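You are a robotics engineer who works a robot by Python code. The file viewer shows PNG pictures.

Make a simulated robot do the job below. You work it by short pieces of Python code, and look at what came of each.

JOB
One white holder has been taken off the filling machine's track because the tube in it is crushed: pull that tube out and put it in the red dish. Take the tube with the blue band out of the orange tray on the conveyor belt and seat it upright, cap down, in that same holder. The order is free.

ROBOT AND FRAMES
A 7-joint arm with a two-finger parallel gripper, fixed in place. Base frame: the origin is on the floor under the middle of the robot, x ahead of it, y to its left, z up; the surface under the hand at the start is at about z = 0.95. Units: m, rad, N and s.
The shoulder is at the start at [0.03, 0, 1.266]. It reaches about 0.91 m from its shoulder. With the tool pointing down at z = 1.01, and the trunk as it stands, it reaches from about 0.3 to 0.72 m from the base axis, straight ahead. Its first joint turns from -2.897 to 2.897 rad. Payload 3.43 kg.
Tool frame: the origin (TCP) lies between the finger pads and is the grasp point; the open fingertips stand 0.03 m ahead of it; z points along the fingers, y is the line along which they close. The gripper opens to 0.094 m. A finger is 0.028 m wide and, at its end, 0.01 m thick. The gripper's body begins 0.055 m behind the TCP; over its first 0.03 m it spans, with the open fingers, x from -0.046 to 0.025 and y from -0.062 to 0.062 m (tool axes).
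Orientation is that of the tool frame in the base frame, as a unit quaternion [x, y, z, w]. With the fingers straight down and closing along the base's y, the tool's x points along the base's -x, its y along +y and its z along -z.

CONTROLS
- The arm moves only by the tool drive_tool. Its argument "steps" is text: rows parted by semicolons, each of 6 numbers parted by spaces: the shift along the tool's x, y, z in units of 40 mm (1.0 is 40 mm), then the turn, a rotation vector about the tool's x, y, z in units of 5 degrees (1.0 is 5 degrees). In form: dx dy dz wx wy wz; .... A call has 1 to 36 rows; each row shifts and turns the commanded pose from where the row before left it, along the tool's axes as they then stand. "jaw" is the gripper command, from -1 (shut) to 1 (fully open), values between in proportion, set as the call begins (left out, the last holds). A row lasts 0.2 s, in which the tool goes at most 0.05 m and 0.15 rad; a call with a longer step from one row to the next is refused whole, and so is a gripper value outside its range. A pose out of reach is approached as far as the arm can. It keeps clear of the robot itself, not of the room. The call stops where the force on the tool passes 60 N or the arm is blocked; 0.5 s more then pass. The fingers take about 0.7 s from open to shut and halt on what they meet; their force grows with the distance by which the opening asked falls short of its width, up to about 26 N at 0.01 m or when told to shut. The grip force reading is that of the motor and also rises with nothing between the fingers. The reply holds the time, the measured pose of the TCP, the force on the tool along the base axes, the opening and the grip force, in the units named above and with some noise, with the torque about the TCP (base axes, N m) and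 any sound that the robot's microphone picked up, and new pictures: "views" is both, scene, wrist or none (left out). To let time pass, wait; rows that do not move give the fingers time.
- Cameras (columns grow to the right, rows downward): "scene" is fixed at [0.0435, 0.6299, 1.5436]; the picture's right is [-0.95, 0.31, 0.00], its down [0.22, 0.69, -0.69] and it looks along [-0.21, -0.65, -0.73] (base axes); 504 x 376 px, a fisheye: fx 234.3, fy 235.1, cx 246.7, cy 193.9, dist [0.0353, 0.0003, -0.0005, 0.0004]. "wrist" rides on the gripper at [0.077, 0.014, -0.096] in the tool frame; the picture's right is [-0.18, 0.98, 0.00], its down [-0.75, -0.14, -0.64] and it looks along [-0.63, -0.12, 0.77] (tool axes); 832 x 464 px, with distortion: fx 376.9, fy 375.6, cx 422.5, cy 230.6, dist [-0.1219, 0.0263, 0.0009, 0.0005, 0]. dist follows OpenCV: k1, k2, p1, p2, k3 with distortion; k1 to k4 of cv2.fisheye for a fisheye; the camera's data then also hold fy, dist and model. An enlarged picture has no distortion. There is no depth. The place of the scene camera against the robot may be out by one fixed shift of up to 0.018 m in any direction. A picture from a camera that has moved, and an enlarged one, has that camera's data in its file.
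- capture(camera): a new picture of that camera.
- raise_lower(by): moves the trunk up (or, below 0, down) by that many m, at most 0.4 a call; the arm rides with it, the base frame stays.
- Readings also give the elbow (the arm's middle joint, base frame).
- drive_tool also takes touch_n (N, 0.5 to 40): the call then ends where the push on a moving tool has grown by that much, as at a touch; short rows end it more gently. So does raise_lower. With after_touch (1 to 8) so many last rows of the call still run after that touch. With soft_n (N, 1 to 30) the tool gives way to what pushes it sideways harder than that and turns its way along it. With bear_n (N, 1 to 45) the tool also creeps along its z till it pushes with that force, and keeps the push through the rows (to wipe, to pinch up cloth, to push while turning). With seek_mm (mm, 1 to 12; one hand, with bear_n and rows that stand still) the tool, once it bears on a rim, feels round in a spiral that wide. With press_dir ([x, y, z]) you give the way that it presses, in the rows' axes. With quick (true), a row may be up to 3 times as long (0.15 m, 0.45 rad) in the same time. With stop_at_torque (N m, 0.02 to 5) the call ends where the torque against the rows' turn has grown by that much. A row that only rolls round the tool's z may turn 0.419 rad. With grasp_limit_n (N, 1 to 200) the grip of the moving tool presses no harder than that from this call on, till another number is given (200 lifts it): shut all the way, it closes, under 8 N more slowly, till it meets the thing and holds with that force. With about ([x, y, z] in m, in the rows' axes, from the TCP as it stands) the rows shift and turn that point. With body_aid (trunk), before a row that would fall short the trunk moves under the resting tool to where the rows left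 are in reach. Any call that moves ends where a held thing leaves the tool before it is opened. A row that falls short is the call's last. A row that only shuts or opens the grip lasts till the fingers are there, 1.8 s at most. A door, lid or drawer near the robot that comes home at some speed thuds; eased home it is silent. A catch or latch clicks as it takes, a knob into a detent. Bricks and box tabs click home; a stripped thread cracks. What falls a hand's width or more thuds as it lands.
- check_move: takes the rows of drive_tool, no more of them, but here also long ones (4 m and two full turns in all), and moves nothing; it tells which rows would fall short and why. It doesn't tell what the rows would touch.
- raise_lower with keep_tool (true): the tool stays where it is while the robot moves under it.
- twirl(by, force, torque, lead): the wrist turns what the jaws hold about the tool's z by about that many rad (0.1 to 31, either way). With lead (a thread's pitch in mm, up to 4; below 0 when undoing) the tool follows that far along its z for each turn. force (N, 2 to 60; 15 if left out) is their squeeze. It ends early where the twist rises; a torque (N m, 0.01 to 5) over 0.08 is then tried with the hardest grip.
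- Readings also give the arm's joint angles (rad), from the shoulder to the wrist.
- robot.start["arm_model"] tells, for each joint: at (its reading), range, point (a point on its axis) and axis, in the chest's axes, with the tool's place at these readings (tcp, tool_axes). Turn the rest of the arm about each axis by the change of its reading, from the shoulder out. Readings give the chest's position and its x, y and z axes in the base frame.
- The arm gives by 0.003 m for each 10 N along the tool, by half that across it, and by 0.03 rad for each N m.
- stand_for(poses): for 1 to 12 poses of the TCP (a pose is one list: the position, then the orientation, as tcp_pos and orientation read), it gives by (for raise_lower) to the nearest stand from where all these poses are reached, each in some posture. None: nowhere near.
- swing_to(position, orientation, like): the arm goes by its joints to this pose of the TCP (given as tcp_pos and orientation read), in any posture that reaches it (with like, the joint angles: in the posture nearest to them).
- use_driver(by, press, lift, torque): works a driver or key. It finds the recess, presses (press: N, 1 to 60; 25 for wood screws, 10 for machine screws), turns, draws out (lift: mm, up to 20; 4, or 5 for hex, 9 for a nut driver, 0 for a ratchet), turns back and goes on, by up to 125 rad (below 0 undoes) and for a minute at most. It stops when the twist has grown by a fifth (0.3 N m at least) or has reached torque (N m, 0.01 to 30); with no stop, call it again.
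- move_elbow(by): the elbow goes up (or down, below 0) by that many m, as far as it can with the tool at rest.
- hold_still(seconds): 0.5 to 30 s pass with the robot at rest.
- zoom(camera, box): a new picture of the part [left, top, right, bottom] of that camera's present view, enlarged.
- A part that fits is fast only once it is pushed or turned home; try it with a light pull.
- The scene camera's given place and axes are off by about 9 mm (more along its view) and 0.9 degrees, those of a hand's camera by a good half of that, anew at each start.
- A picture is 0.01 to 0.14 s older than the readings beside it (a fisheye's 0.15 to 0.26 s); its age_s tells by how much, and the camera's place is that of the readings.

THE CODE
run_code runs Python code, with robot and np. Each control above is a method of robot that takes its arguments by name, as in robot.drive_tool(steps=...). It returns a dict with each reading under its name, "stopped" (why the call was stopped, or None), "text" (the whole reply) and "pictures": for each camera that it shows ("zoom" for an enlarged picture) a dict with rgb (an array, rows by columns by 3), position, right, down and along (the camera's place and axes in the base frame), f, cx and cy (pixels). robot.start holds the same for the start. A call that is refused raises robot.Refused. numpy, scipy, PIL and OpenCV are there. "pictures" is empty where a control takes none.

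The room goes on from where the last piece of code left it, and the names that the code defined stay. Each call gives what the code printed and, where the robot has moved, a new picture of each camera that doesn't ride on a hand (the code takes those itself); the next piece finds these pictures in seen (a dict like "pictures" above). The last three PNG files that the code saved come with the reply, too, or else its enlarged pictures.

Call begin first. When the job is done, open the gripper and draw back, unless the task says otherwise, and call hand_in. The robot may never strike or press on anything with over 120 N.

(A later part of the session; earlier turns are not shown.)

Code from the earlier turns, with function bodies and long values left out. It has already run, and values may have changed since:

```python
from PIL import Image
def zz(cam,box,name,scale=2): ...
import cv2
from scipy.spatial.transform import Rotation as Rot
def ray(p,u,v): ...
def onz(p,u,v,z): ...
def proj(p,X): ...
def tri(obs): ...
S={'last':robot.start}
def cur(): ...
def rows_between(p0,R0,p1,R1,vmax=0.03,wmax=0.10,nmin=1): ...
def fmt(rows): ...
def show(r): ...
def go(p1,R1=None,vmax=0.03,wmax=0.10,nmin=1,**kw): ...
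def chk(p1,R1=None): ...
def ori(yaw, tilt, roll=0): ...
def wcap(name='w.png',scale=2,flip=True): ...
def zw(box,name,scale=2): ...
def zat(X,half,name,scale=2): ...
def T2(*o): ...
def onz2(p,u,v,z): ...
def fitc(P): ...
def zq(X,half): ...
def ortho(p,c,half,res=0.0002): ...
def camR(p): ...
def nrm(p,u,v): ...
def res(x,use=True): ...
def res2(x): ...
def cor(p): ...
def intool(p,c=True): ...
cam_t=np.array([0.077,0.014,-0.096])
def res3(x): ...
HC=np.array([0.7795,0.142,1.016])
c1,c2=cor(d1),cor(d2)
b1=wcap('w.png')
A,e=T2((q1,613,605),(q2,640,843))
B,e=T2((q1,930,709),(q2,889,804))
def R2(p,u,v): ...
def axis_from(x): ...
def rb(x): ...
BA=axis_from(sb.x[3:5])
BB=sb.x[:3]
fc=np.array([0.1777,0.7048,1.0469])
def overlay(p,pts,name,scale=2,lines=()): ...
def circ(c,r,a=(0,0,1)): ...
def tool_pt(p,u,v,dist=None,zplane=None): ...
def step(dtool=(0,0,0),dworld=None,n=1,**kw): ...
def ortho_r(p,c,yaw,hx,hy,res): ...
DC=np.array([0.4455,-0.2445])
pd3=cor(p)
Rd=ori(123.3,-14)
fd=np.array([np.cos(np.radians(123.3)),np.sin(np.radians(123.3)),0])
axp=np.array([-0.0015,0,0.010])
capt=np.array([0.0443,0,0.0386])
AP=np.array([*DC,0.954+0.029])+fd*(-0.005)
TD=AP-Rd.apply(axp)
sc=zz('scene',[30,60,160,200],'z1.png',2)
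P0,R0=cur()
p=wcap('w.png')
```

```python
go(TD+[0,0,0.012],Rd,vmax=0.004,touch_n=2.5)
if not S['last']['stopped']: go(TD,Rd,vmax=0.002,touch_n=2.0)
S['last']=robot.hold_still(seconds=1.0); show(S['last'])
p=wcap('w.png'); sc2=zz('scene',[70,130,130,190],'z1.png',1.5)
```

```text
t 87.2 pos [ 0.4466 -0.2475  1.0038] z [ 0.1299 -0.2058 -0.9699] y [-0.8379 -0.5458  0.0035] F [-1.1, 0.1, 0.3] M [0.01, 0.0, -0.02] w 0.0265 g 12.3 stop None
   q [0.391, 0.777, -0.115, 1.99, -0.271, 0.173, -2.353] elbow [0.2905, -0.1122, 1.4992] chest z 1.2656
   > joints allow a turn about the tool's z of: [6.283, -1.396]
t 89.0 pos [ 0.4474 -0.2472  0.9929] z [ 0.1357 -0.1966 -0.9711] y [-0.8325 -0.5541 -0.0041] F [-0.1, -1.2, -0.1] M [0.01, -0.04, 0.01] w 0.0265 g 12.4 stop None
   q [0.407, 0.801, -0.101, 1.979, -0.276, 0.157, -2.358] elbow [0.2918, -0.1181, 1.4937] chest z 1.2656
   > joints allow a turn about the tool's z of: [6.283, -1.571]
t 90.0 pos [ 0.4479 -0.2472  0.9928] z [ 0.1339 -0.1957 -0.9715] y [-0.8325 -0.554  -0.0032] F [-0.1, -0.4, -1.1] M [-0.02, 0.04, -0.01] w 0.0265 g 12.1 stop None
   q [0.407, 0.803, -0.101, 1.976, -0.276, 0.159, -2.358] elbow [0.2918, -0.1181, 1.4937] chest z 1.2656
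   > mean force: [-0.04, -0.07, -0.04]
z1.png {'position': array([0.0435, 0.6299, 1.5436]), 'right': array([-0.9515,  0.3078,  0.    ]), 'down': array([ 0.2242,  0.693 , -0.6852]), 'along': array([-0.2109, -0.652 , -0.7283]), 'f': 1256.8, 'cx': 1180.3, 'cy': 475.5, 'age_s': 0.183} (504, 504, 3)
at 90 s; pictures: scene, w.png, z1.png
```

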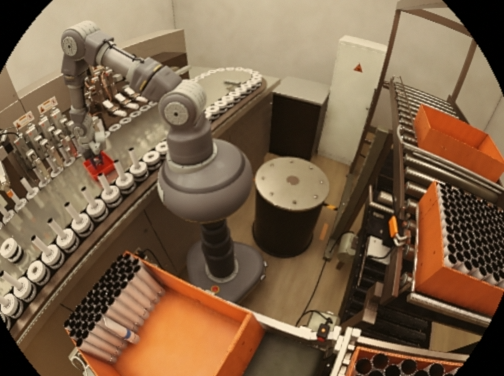

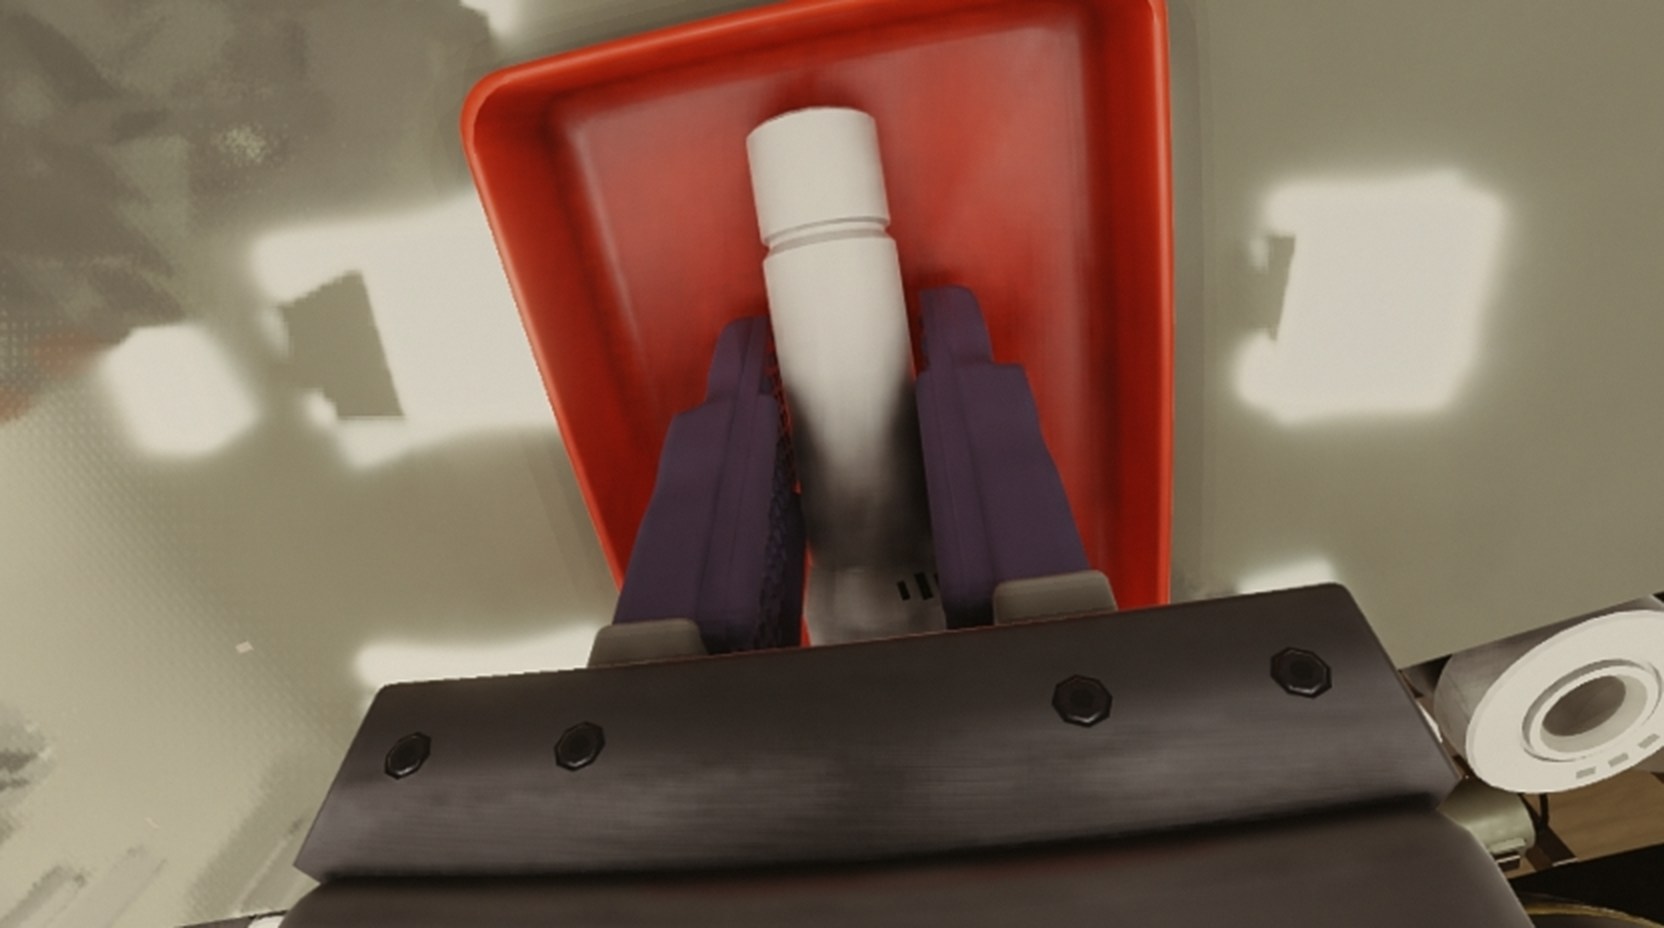

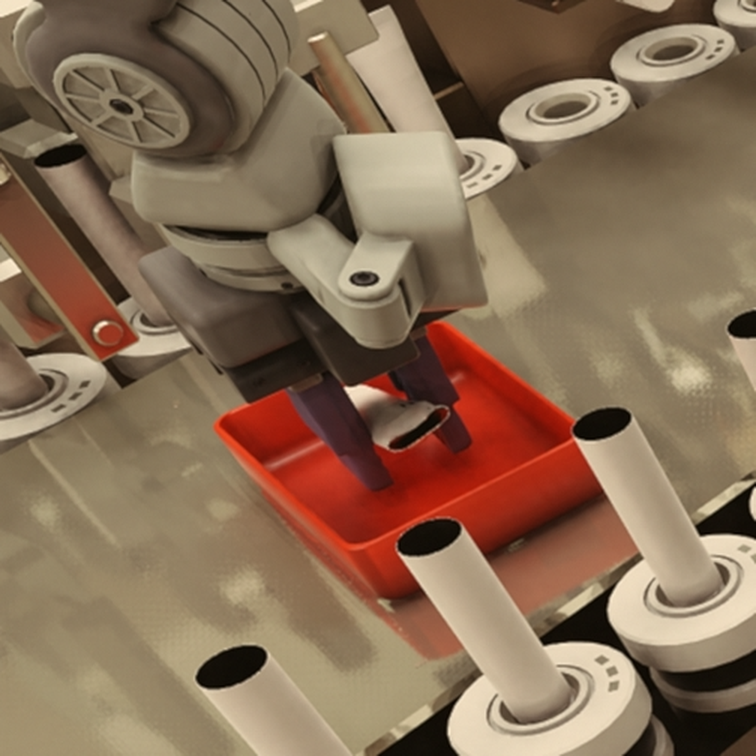

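```python
step(n=1,jaw=-0.08)
S['last']=robot.hold_still(seconds=1.5); show(S['last'])
p=wcap('w.png'); sc2=zz('scene',[70,130,130,190],'z1.png',1.5)
```

```text
t 91.1 pos [ 0.4476 -0.2472  0.9932] z [ 0.1339 -0.1957 -0.9715] y [-0.8325 -0.554  -0.0032] F [-0.5, 0.8, -0.6] M [-0.01, -0.01, -0.01] w 0.0436 g 0.1 stop None
   q [0.407, 0.801, -0.101, 1.977, -0.276, 0.159, -2.358] elbow [0.2915, -0.1141, 1.4924] chest z 1.2656
   > mean force: [-0.06, -0.06, -0.02]
   > joints allow a turn about the tool's z of: [6.283, -1.571]
t 92.6 pos [ 0.4475 -0.2471  0.9931] z [ 0.133  -0.1974 -0.9713] y [-0.8327 -0.5538 -0.0014] F [0.2, -0.4, 0.0] M [-0.01, 0.01, 0.01] w 0.0436 g 0.1 stop None
   q [0.407, 0.801, -0.101, 1.977, -0.276, 0.159, -2.358] elbow [0.2915, -0.1141, 1.4924] chest z 1.2656
   > mean force: [-0.06, 0.01, 0.25]
z1.png {'position': array([0.0435, 0.6299, 1.5436]), 'right': array([-0.9515,  0.3078,  0.    ]), 'down': array([ 0.2242,  0.693 , -0.6852]), 'along': array([-0.2109, -0.652 , -0.7283]), 'f': 1256.8, 'cx': 1180.3, 'cy': 475.5, 'age_s': 0.194} (504, 504, 3)
at 93 s; pictures: scene, w.png, z1.png
```

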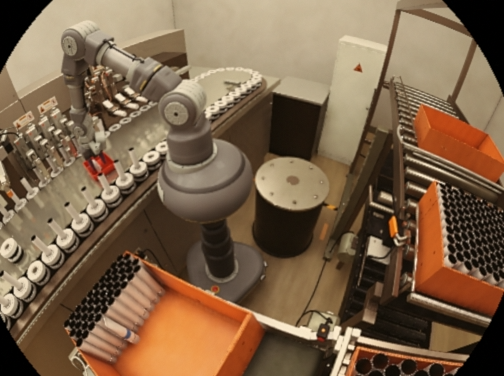

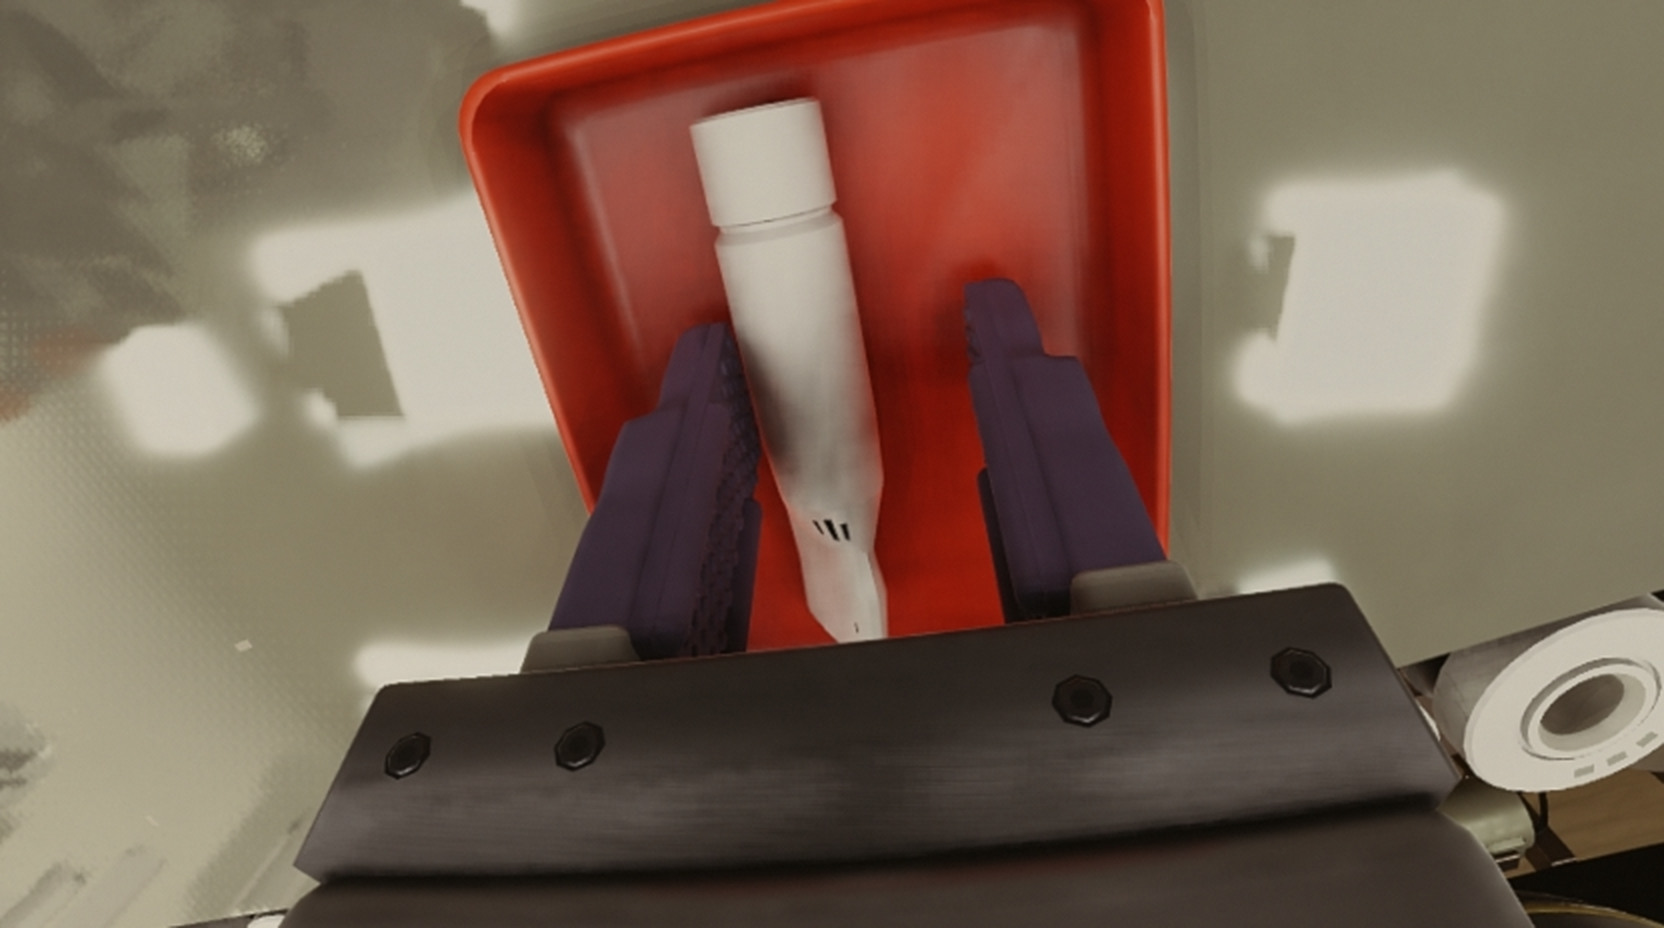

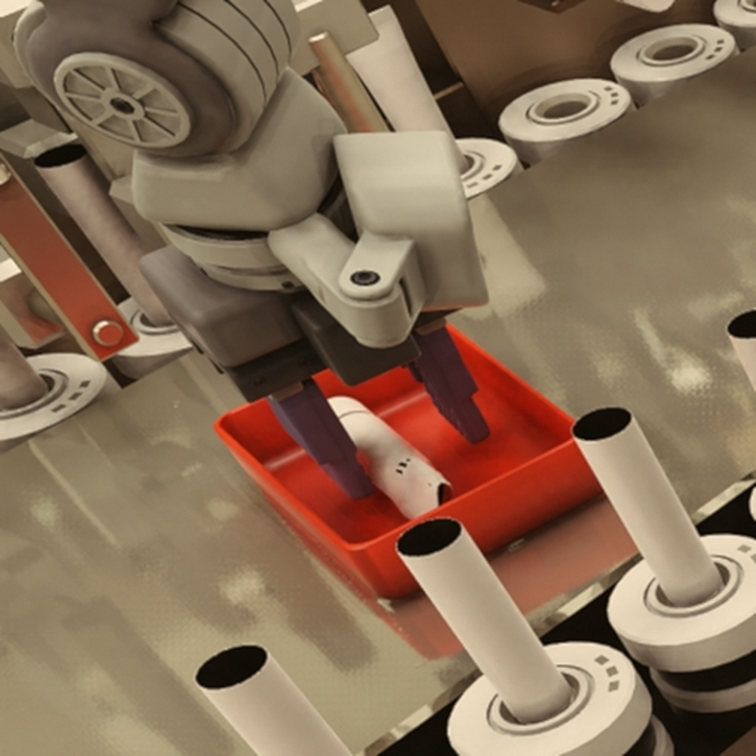

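```python
go(TD+[0,0,0.05],Rd,vmax=0.007)
go(TD+[0,0,0.19],Rd,vmax=0.02)
p=wcap('w.png')
go([0.47,-0.13,1.22],ori(70,0),wmax=0.12)
go([0.60,0.09,1.22],ori(10,5),wmax=0.12,jaw=1)
S['last']=robot.hold_still(seconds=0.5)
e1=zat(HC,55,'z1.png')
```

```text
t 94.7 pos [ 0.4488 -0.2483  1.0424] z [ 0.1319 -0.2067 -0.9695] y [-0.8369 -0.5473  0.0028] F [-0.4, 0.5, -0.4] M [-0.01, 0.01, 0.02] w 0.0436 g 0.1 stop None
   q [0.38, 0.682, -0.127, 1.997, -0.182, 0.258, -2.45] elbow [0.2684, -0.0982, 1.5221] chest z 1.2653
   > joints allow a turn about the tool's z of: [6.283, -1.396]
t 96.8 pos [ 0.4483 -0.2481  1.1854] z [ 0.1333 -0.1963 -0.9715] y [-0.8365 -0.548  -0.004 ] F [0.0, 0.2, -0.3] M [-0.04, -0.02, 0.0] w 0.0436 g 0.0 stop None
   q [0.449, 0.386, -0.049, 1.943, -0.166, 0.604, -2.515] elbow [0.1845, -0.0766, 1.588] chest z 1.2653
   > joints allow a turn about the tool's z of: [6.283, -1.222]
t 99.1 pos [ 0.4663 -0.1303  1.2179] z [ 0.0062 -0.0054 -1.    ] y [-0.9415  0.337  -0.0077] F [-0.9, -1.0, -0.6] M [-0.02, -0.02, -0.01] w 0.0436 g 0.0 stop None
   q [0.176, 0.36, -0.136, 1.85, 0.054, 0.93, -1.564] elbow [0.1884, -0.0328, 1.593] chest z 1.2653
   > joints allow a turn about the tool's z of: [5.411, -1.571]
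t 101.5 pos [0.6009 0.0896 1.2167] z [ 0.0829  0.015  -0.9964] y [-0.1675  0.9859  0.0009] F [-0.6, 0.7, 0.2] M [0.0, 0.0, -0.03] w 0.0941 g 0.1 stop None
   q [-0.321, 0.639, -0.253, 1.41, 0.18, 1.03, -0.133] elbow [0.2678, 0.0703, 1.5394] chest z 1.2653
   > joints allow a turn about the tool's z of: [3.665, -3.491]
z1.png (461, 832, 3) 1554.4 212.9 304.6 [0.517  0.0909 1.3049]
at 102 s; pictures: scene, w.png, z1.png
```

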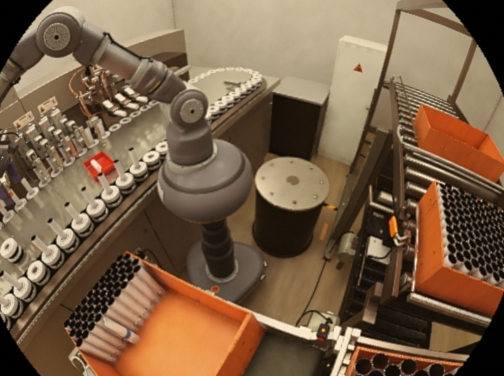

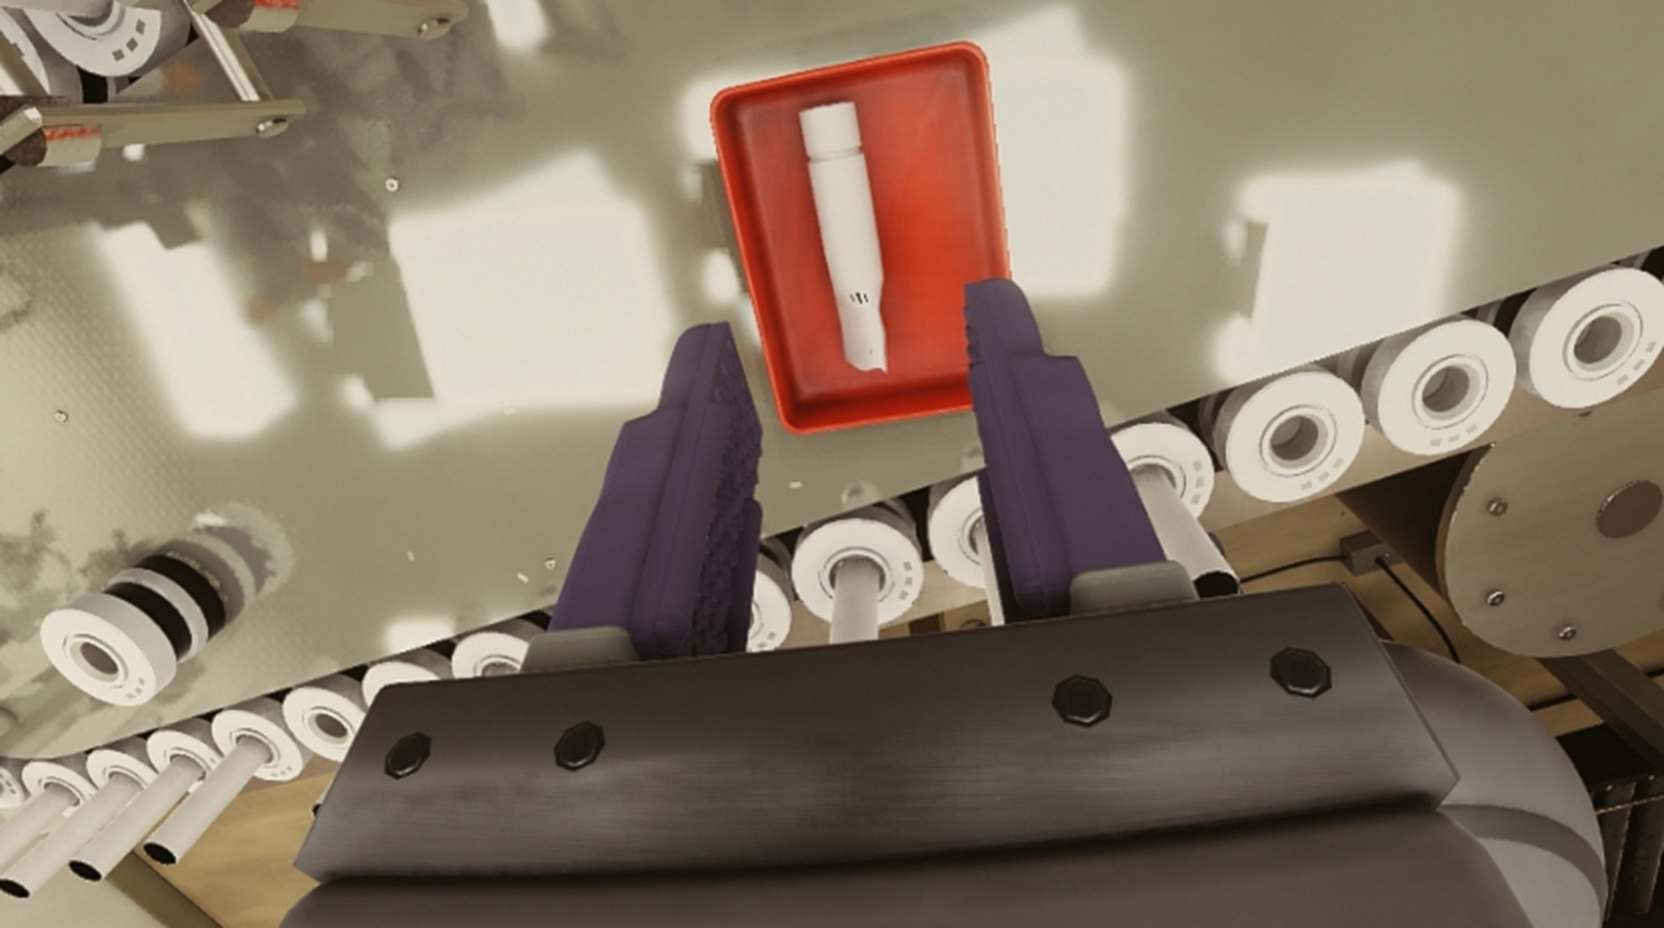

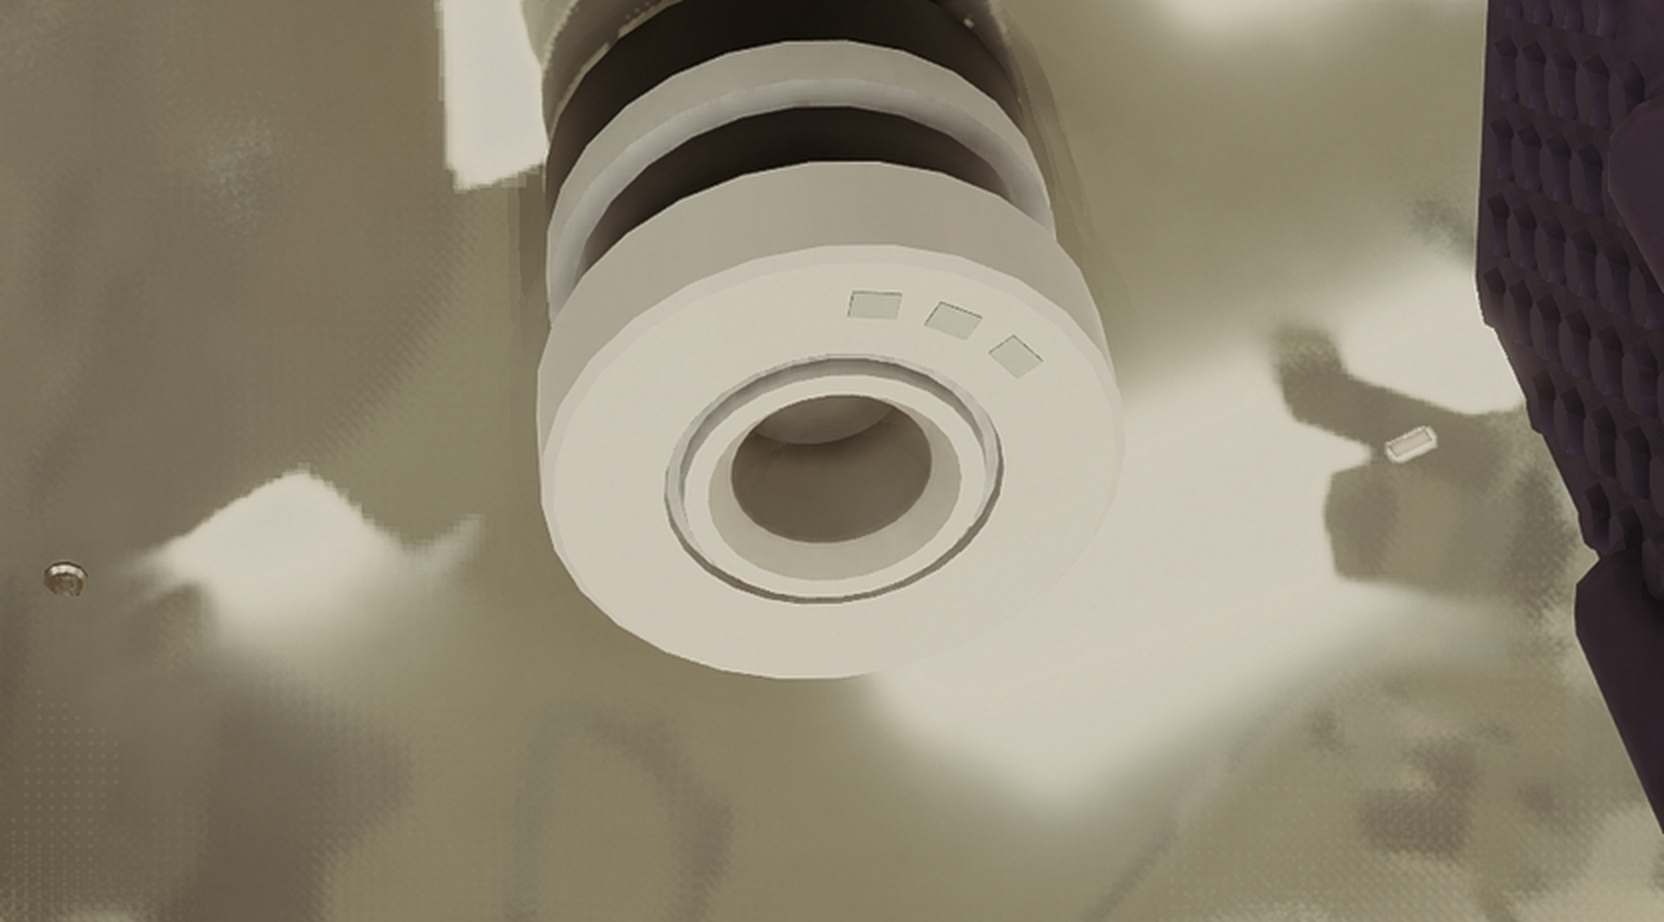

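```python
q=cor(e1)
print('groove',fitc([onz2(q,u,v,1.016) for u,v in [(665,490),(835,353),(1003,465),(820,604),(720,388),(950,385),(950,562),(705,565)]]))
print('mouth',fitc([onz2(q,u,v,1.016) for u,v in [(709,490),(840,394),(961,480),(830,581),(750,420),(925,420),(925,549),(742,553)]]))
for z in (1.012,1.011,1.010): print('bore',z,fitc([onz2(q,u,v,z) for u,v in [(732,475),(931,460),(832,543),(760,520),(905,514)]]))
for z in (0.996,0.994,0.992,0.99): print('floor',z,fitc([onz2(q,u,v,z) for u,v in [(755,432),(785,442),(820,444),(860,434),(893,409)]]))
print('marks',[onz2(q,u,v,1.016) for u,v in [(875,305),(953,321),(1015,357)]])
# grasp plan for the blue tube
def blue_grasp(theta,head,h,s):
    u=BA; f=np.array([np.cos(np.radians(head)),np.sin(np.radians(head)),0]); f=f-(f@u)*u; f/=np.linalg.norm(f)
    t=np.radians(theta); z=np.sin(t)*f-np.cos(t)*u; x=-np.cos(t)*f-np.sin(t)*u; y=np.cross(z,x)
    R=Rot.from_matrix(np.c_[x,y,z]); return BB+h*u-s*z,R
down=np.array([0.7071,-0.7071,0]); down=down-(down@BA)*BA; down/=np.linalg.norm(down); rowd=np.cross(BA,down)
print('row',rowd,'seal angle',np.degrees(np.arctan2((A-B)@rowd,(A-B)@down)))
for th in (50,55,60):
    P,R=blue_grasp(th,-45,0.045,0.029); print(th,P,R.as_matrix()[:,2])
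    for n,t in [('tip+x',[0.014,0,0.03]),('tip-x',[-0.014,0,0.03]),('cam',cam_t),('body-x',[-0.046,0,-0.055]),('bulge',[-0.1,0.03,-0.12])]:
        v=P+R.apply(t)-BB; print('   ',n,'down %.4f row %.4f up %.4f'%(v@down,v@rowd,v@BA))
```

```text
groove (array([0.7795, 0.141 ]), np.float64(0.0213), np.float64(0.0007))
mouth (array([0.7808, 0.1414]), np.float64(0.0159), np.float64(0.0006))
bore 1.012 (array([0.7811, 0.1416]), np.float64(0.0125), np.float64(0.0004))
bore 1.011 (array([0.782 , 0.1418]), np.float64(0.0126), np.float64(0.0004))
bore 1.01 (array([0.7829, 0.142 ]), np.float64(0.0126), np.float64(0.0004))
floor 0.996 (array([0.7787, 0.141 ]), np.float64(0.0123), np.float64(0.0001))
floor 0.994 (array([0.7804, 0.1413]), np.float64(0.0123), np.float64(0.0001))
floor 0.992 (array([0.7821, 0.1417]), np.float64(0.0124), np.float64(0.0001))
floor 0.99 (array([0.7838, 0.142 ]), np.float64(0.0125), np.float64(0.0001))
marks [array([0.7509, 0.1437, 1.016 ]), array([0.7535, 0.1533, 1.016 ]), array([0.7593, 0.1615, 1.016 ])]
row [0.7071 0.7071 0.0002] seal angle -19.88316504172222
50 [0.2784 0.486  1.0265] [ 0.379  -0.3788 -0.8443]
    tip+x down -0.0082 row 0.0000 up 0.0336
    tip-x down 0.0098 row 0.0000 up 0.0551
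    cam down -0.1453 row 0.0140 up 0.0664
    body-x down -0.0348 row 0.0000 up 0.1342
    bulge down -0.0499 row 0.0300 up 0.2174
55 [0.277  0.4875 1.0251] [ 0.4296 -0.4294 -0.7944]
    tip+x down -0.0072 row -0.0000 up 0.0330
    tip-x down 0.0088 row -0.0000 up 0.0559
    cam down -0.1466 row 0.0140 up 0.0536
    body-x down -0.0424 row 0.0000 up 0.1309
    bulge down -0.0647 row 0.0300 up 0.2124
60 [0.2756 0.4888 1.0235] [ 0.4769 -0.4767 -0.7385]
    tip+x down -0.0061 row -0.0000 up 0.0324
    tip-x down 0.0079 row -0.0000 up 0.0566
    cam down -0.1468 row 0.0140 up 0.0408
    body-x down -0.0497 row -0.0000 up 0.1268
    bulge down -0.0790 row 0.0300 up 0.2061
at 102 s; pictures: none, as the robot has not moved
```

```python
HC=np.array([0.7800,0.1413,1.016])
o,d=R2(cor(b1),1605,545)
k=np.linalg.lstsq(np.c_[d,-BA],fc-o,rcond=None)[0]; print('wall corner top',o+k[0]*d,k)
GB,RB=blue_grasp(48,-45,0.039,0.031)
print(GB,RB.as_matrix()[:,2])
preB=GB+0.15*BA-0.03*down; print(preB)
go([0.45,0.25,1.24],ori(10,0))
go([0.31,0.44,1.24],ori(-25,5),vmax=0.025)
chk(preB+[0,0,0.04],RB)
print(robot.stand_for(poses=[list(GB)+list(RB.as_quat()),list(preB)+list(RB.as_quat())])['text'])
```

```text
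wall corner top [0.1886 0.6825 1.1551] [0.3811 0.1102]
[0.2771 0.4874 1.0231] [ 0.3579 -0.3577 -0.8625]
[0.2889 0.4755 1.1751]
t 104.1 pos [0.4537 0.2496 1.2441] z [-0.0002  0.002  -1.    ] y [-0.1734  0.9849  0.002 ] F [-0.5, -0.3, 0.1] M [-0.02, 0.01, -0.01] w 0.0941 g 0.0 stop None
   q [-0.721, 0.422, -0.246, 1.676, 0.117, 1.058, 0.265] elbow [0.1711, 0.1134, 1.5823] chest z 1.2653
   > joints allow a turn about the tool's z of: [3.491, -4.189]
t 106.6 pos [0.3071 0.4408 1.239 ] z [ 0.0824 -0.0344 -0.996 ] y [0.4183 0.9083 0.0032] F [0.5, 0.3, -0.7] M [-0.02, 0.0, 0.03] w 0.0941 g 0.1 stop None
   q [-1.251, 0.503, -0.286, 1.574, 0.058, 1.066, 1.405] elbow [0.1054, 0.1951, 1.5688] chest z 1.2653
   > joints allow a turn about the tool's z of: [2.269, -5.236]
every row is in reach
by: 0.0
at 107 s; pictures: scene
```

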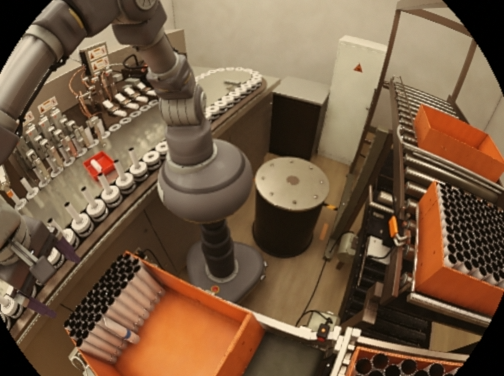

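```python
go(preB+[0,0,0.02],RB,vmax=0.012,wmax=0.06)
p=wcap('w.png')
midB=GB+0.10*BA-0.04*down
go(midB,RB,vmax=0.008,touch_n=4,jaw=0.15)
S['last']=robot.hold_still(seconds=0.5)
g1=wcap('w.png')
def tubelines(base,a,L=0.115): return [circ(base,0.0116,a),circ(base+0.036*a,0.0123,a),circ(base+0.0514*a,0.0123,a),[base,base+L*a]]
overlay(g1,[A,B],'w.png',lines=tubelines(BB,BA))
r=robot.capture(camera='scene'); Image.fromarray(r['pictures']['scene']['rgb'][150:,:300]).resize((1200,904),Image.LANCZOS).save('s.png')
```

```text
t 109.2 pos [0.2904 0.475  1.1961] z [ 0.3504 -0.359  -0.8651] y [ 0.71    0.7042 -0.0046] F [0.6, 0.0, -0.1] M [0.03, -0.02, 0.0] w 0.0941 g 0.1 stop None
   q [-1.546, 0.785, -0.508, 1.372, -0.141, 1.251, 1.983] elbow [0.0545, 0.2794, 1.5008] chest z 1.2655
   > joints allow a turn about the tool's z of: [1.745, -5.411]
t 112.6 pos [0.268  0.4915 1.1315] z [ 0.3607 -0.3555 -0.8623] y [0.7047 0.7095 0.0022] F [0.2, 0.5, -0.2] M [-0.02, 0.0, 0.02] w 0.0541 g 0.0 stop None
   q [-1.573, 0.901, -0.482, 1.367, -0.119, 1.169, 2.058] elbow [0.0476, 0.3083, 1.464] chest z 1.2655
   > joints allow a turn about the tool's z of: [1.571, -5.585]
at 113 s; pictures: scene, w.png, s.png
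```

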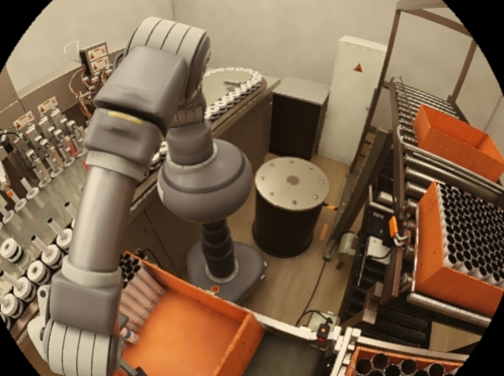

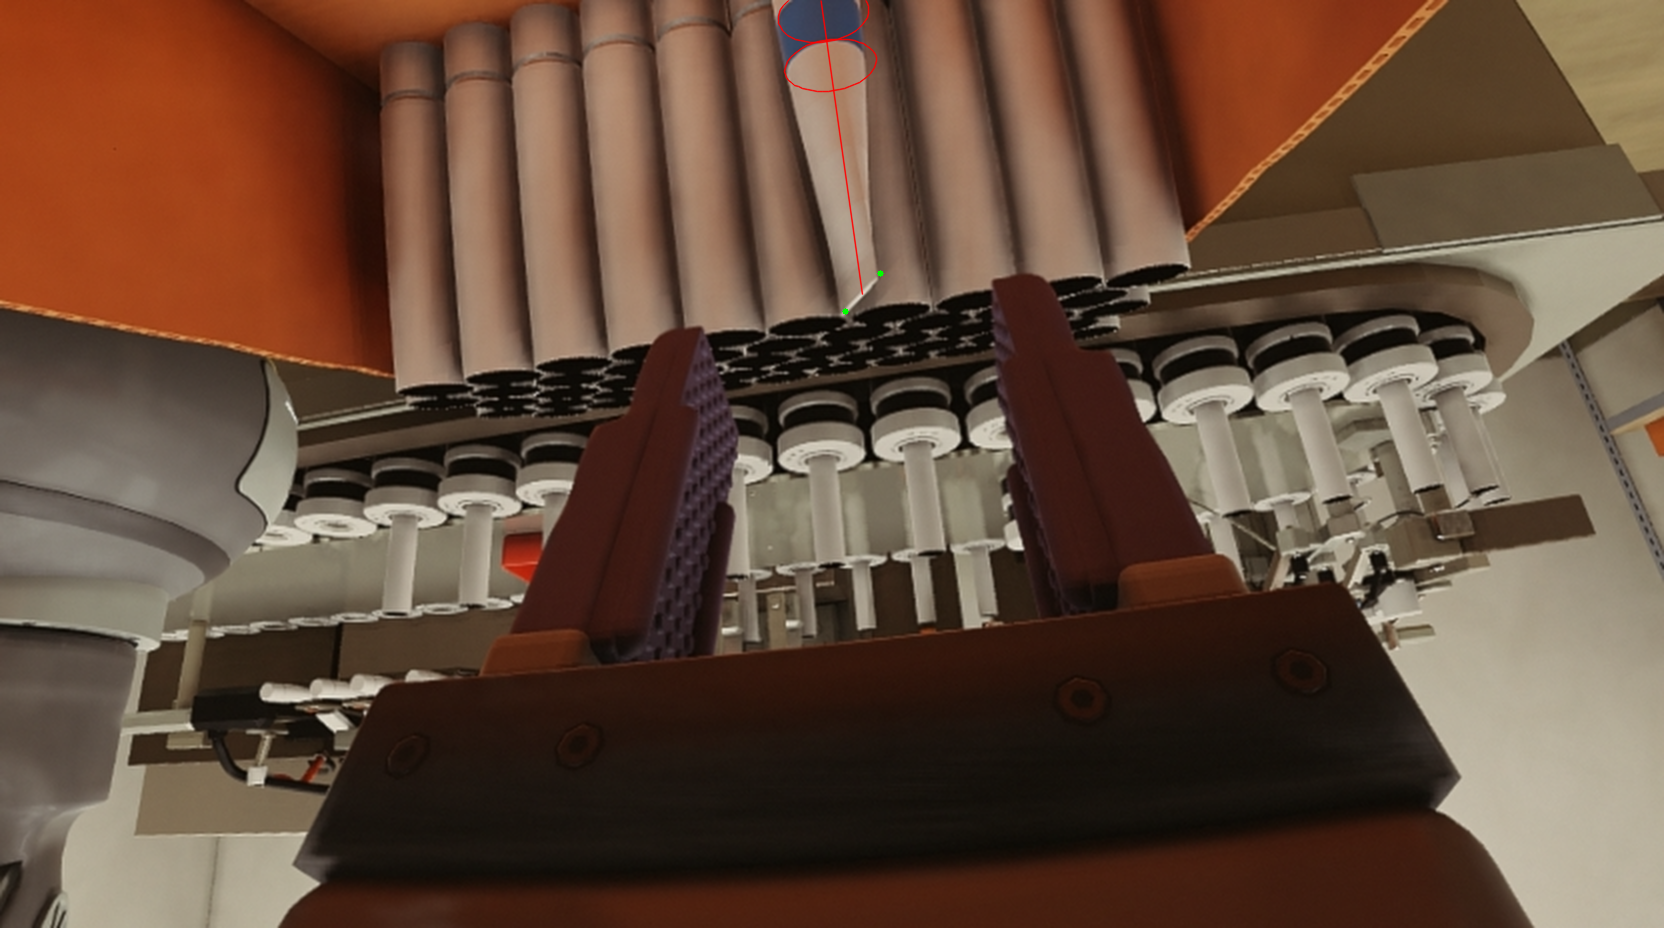

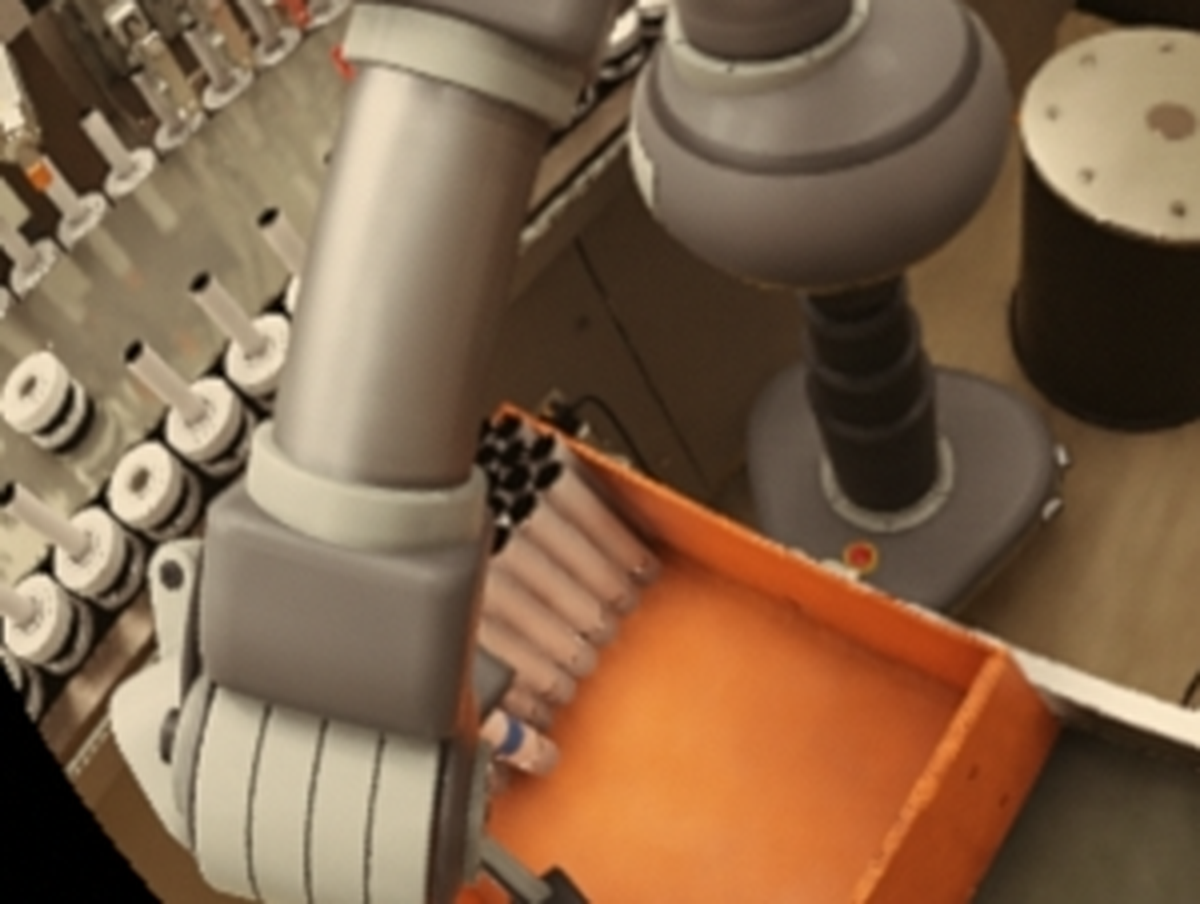

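```python
go(GB+0.04*BA-0.025*down,RB,vmax=0.005,touch_n=3)
g2=wcap('w0.png'); overlay(g2,[A,B],'w0.png',lines=tubelines(BB,BA))
if not S['last']['stopped']:
    go(GB+0.005*BA-0.016*down,RB,vmax=0.004,touch_n=3)
S['last']=robot.hold_still(seconds=0.5)
g3=wcap('w.png'); overlay(g3,[A,B],'w.png',lines=tubelines(BB,BA))
gz=zw([330,80,520,300],'z1.png')
```

```text
t 116.3 pos [0.2727 0.4973 1.0686] z [ 0.3546 -0.362  -0.8621] y [ 0.7132  0.701  -0.001 ] F [0.5, 0.2, 0.1] M [-0.01, 0.05, -0.04] w 0.0541 g 0.0 stop None
   q [-1.552, 1.018, -0.459, 1.339, -0.093, 1.091, 2.093] elbow [0.0503, 0.3312, 1.4252] chest z 1.2655
   > joints allow a turn about the tool's z of: [1.571, -5.585]
t 118.8 pos [0.2667 0.4967 1.0311] z [ 0.3578 -0.3569 -0.8629] y [0.7064 0.7078 0.0002] F [0.3, 1.3, -0.3] M [-0.01, -0.01, -0.02] w 0.0541 g 0.1 stop None
   q [-1.555, 1.079, -0.447, 1.337, -0.084, 1.038, 2.115] elbow [0.0535, 0.3366, 1.4111] chest z 1.2655
   > joints allow a turn about the tool's z of: [1.571, -5.76]
z1.png (461, 832, 3) 768.3 410.7 317.1 [0.1967 0.5898 1.0772]
at 119 s; pictures: scene, w0.png, w.png, z1.png
```

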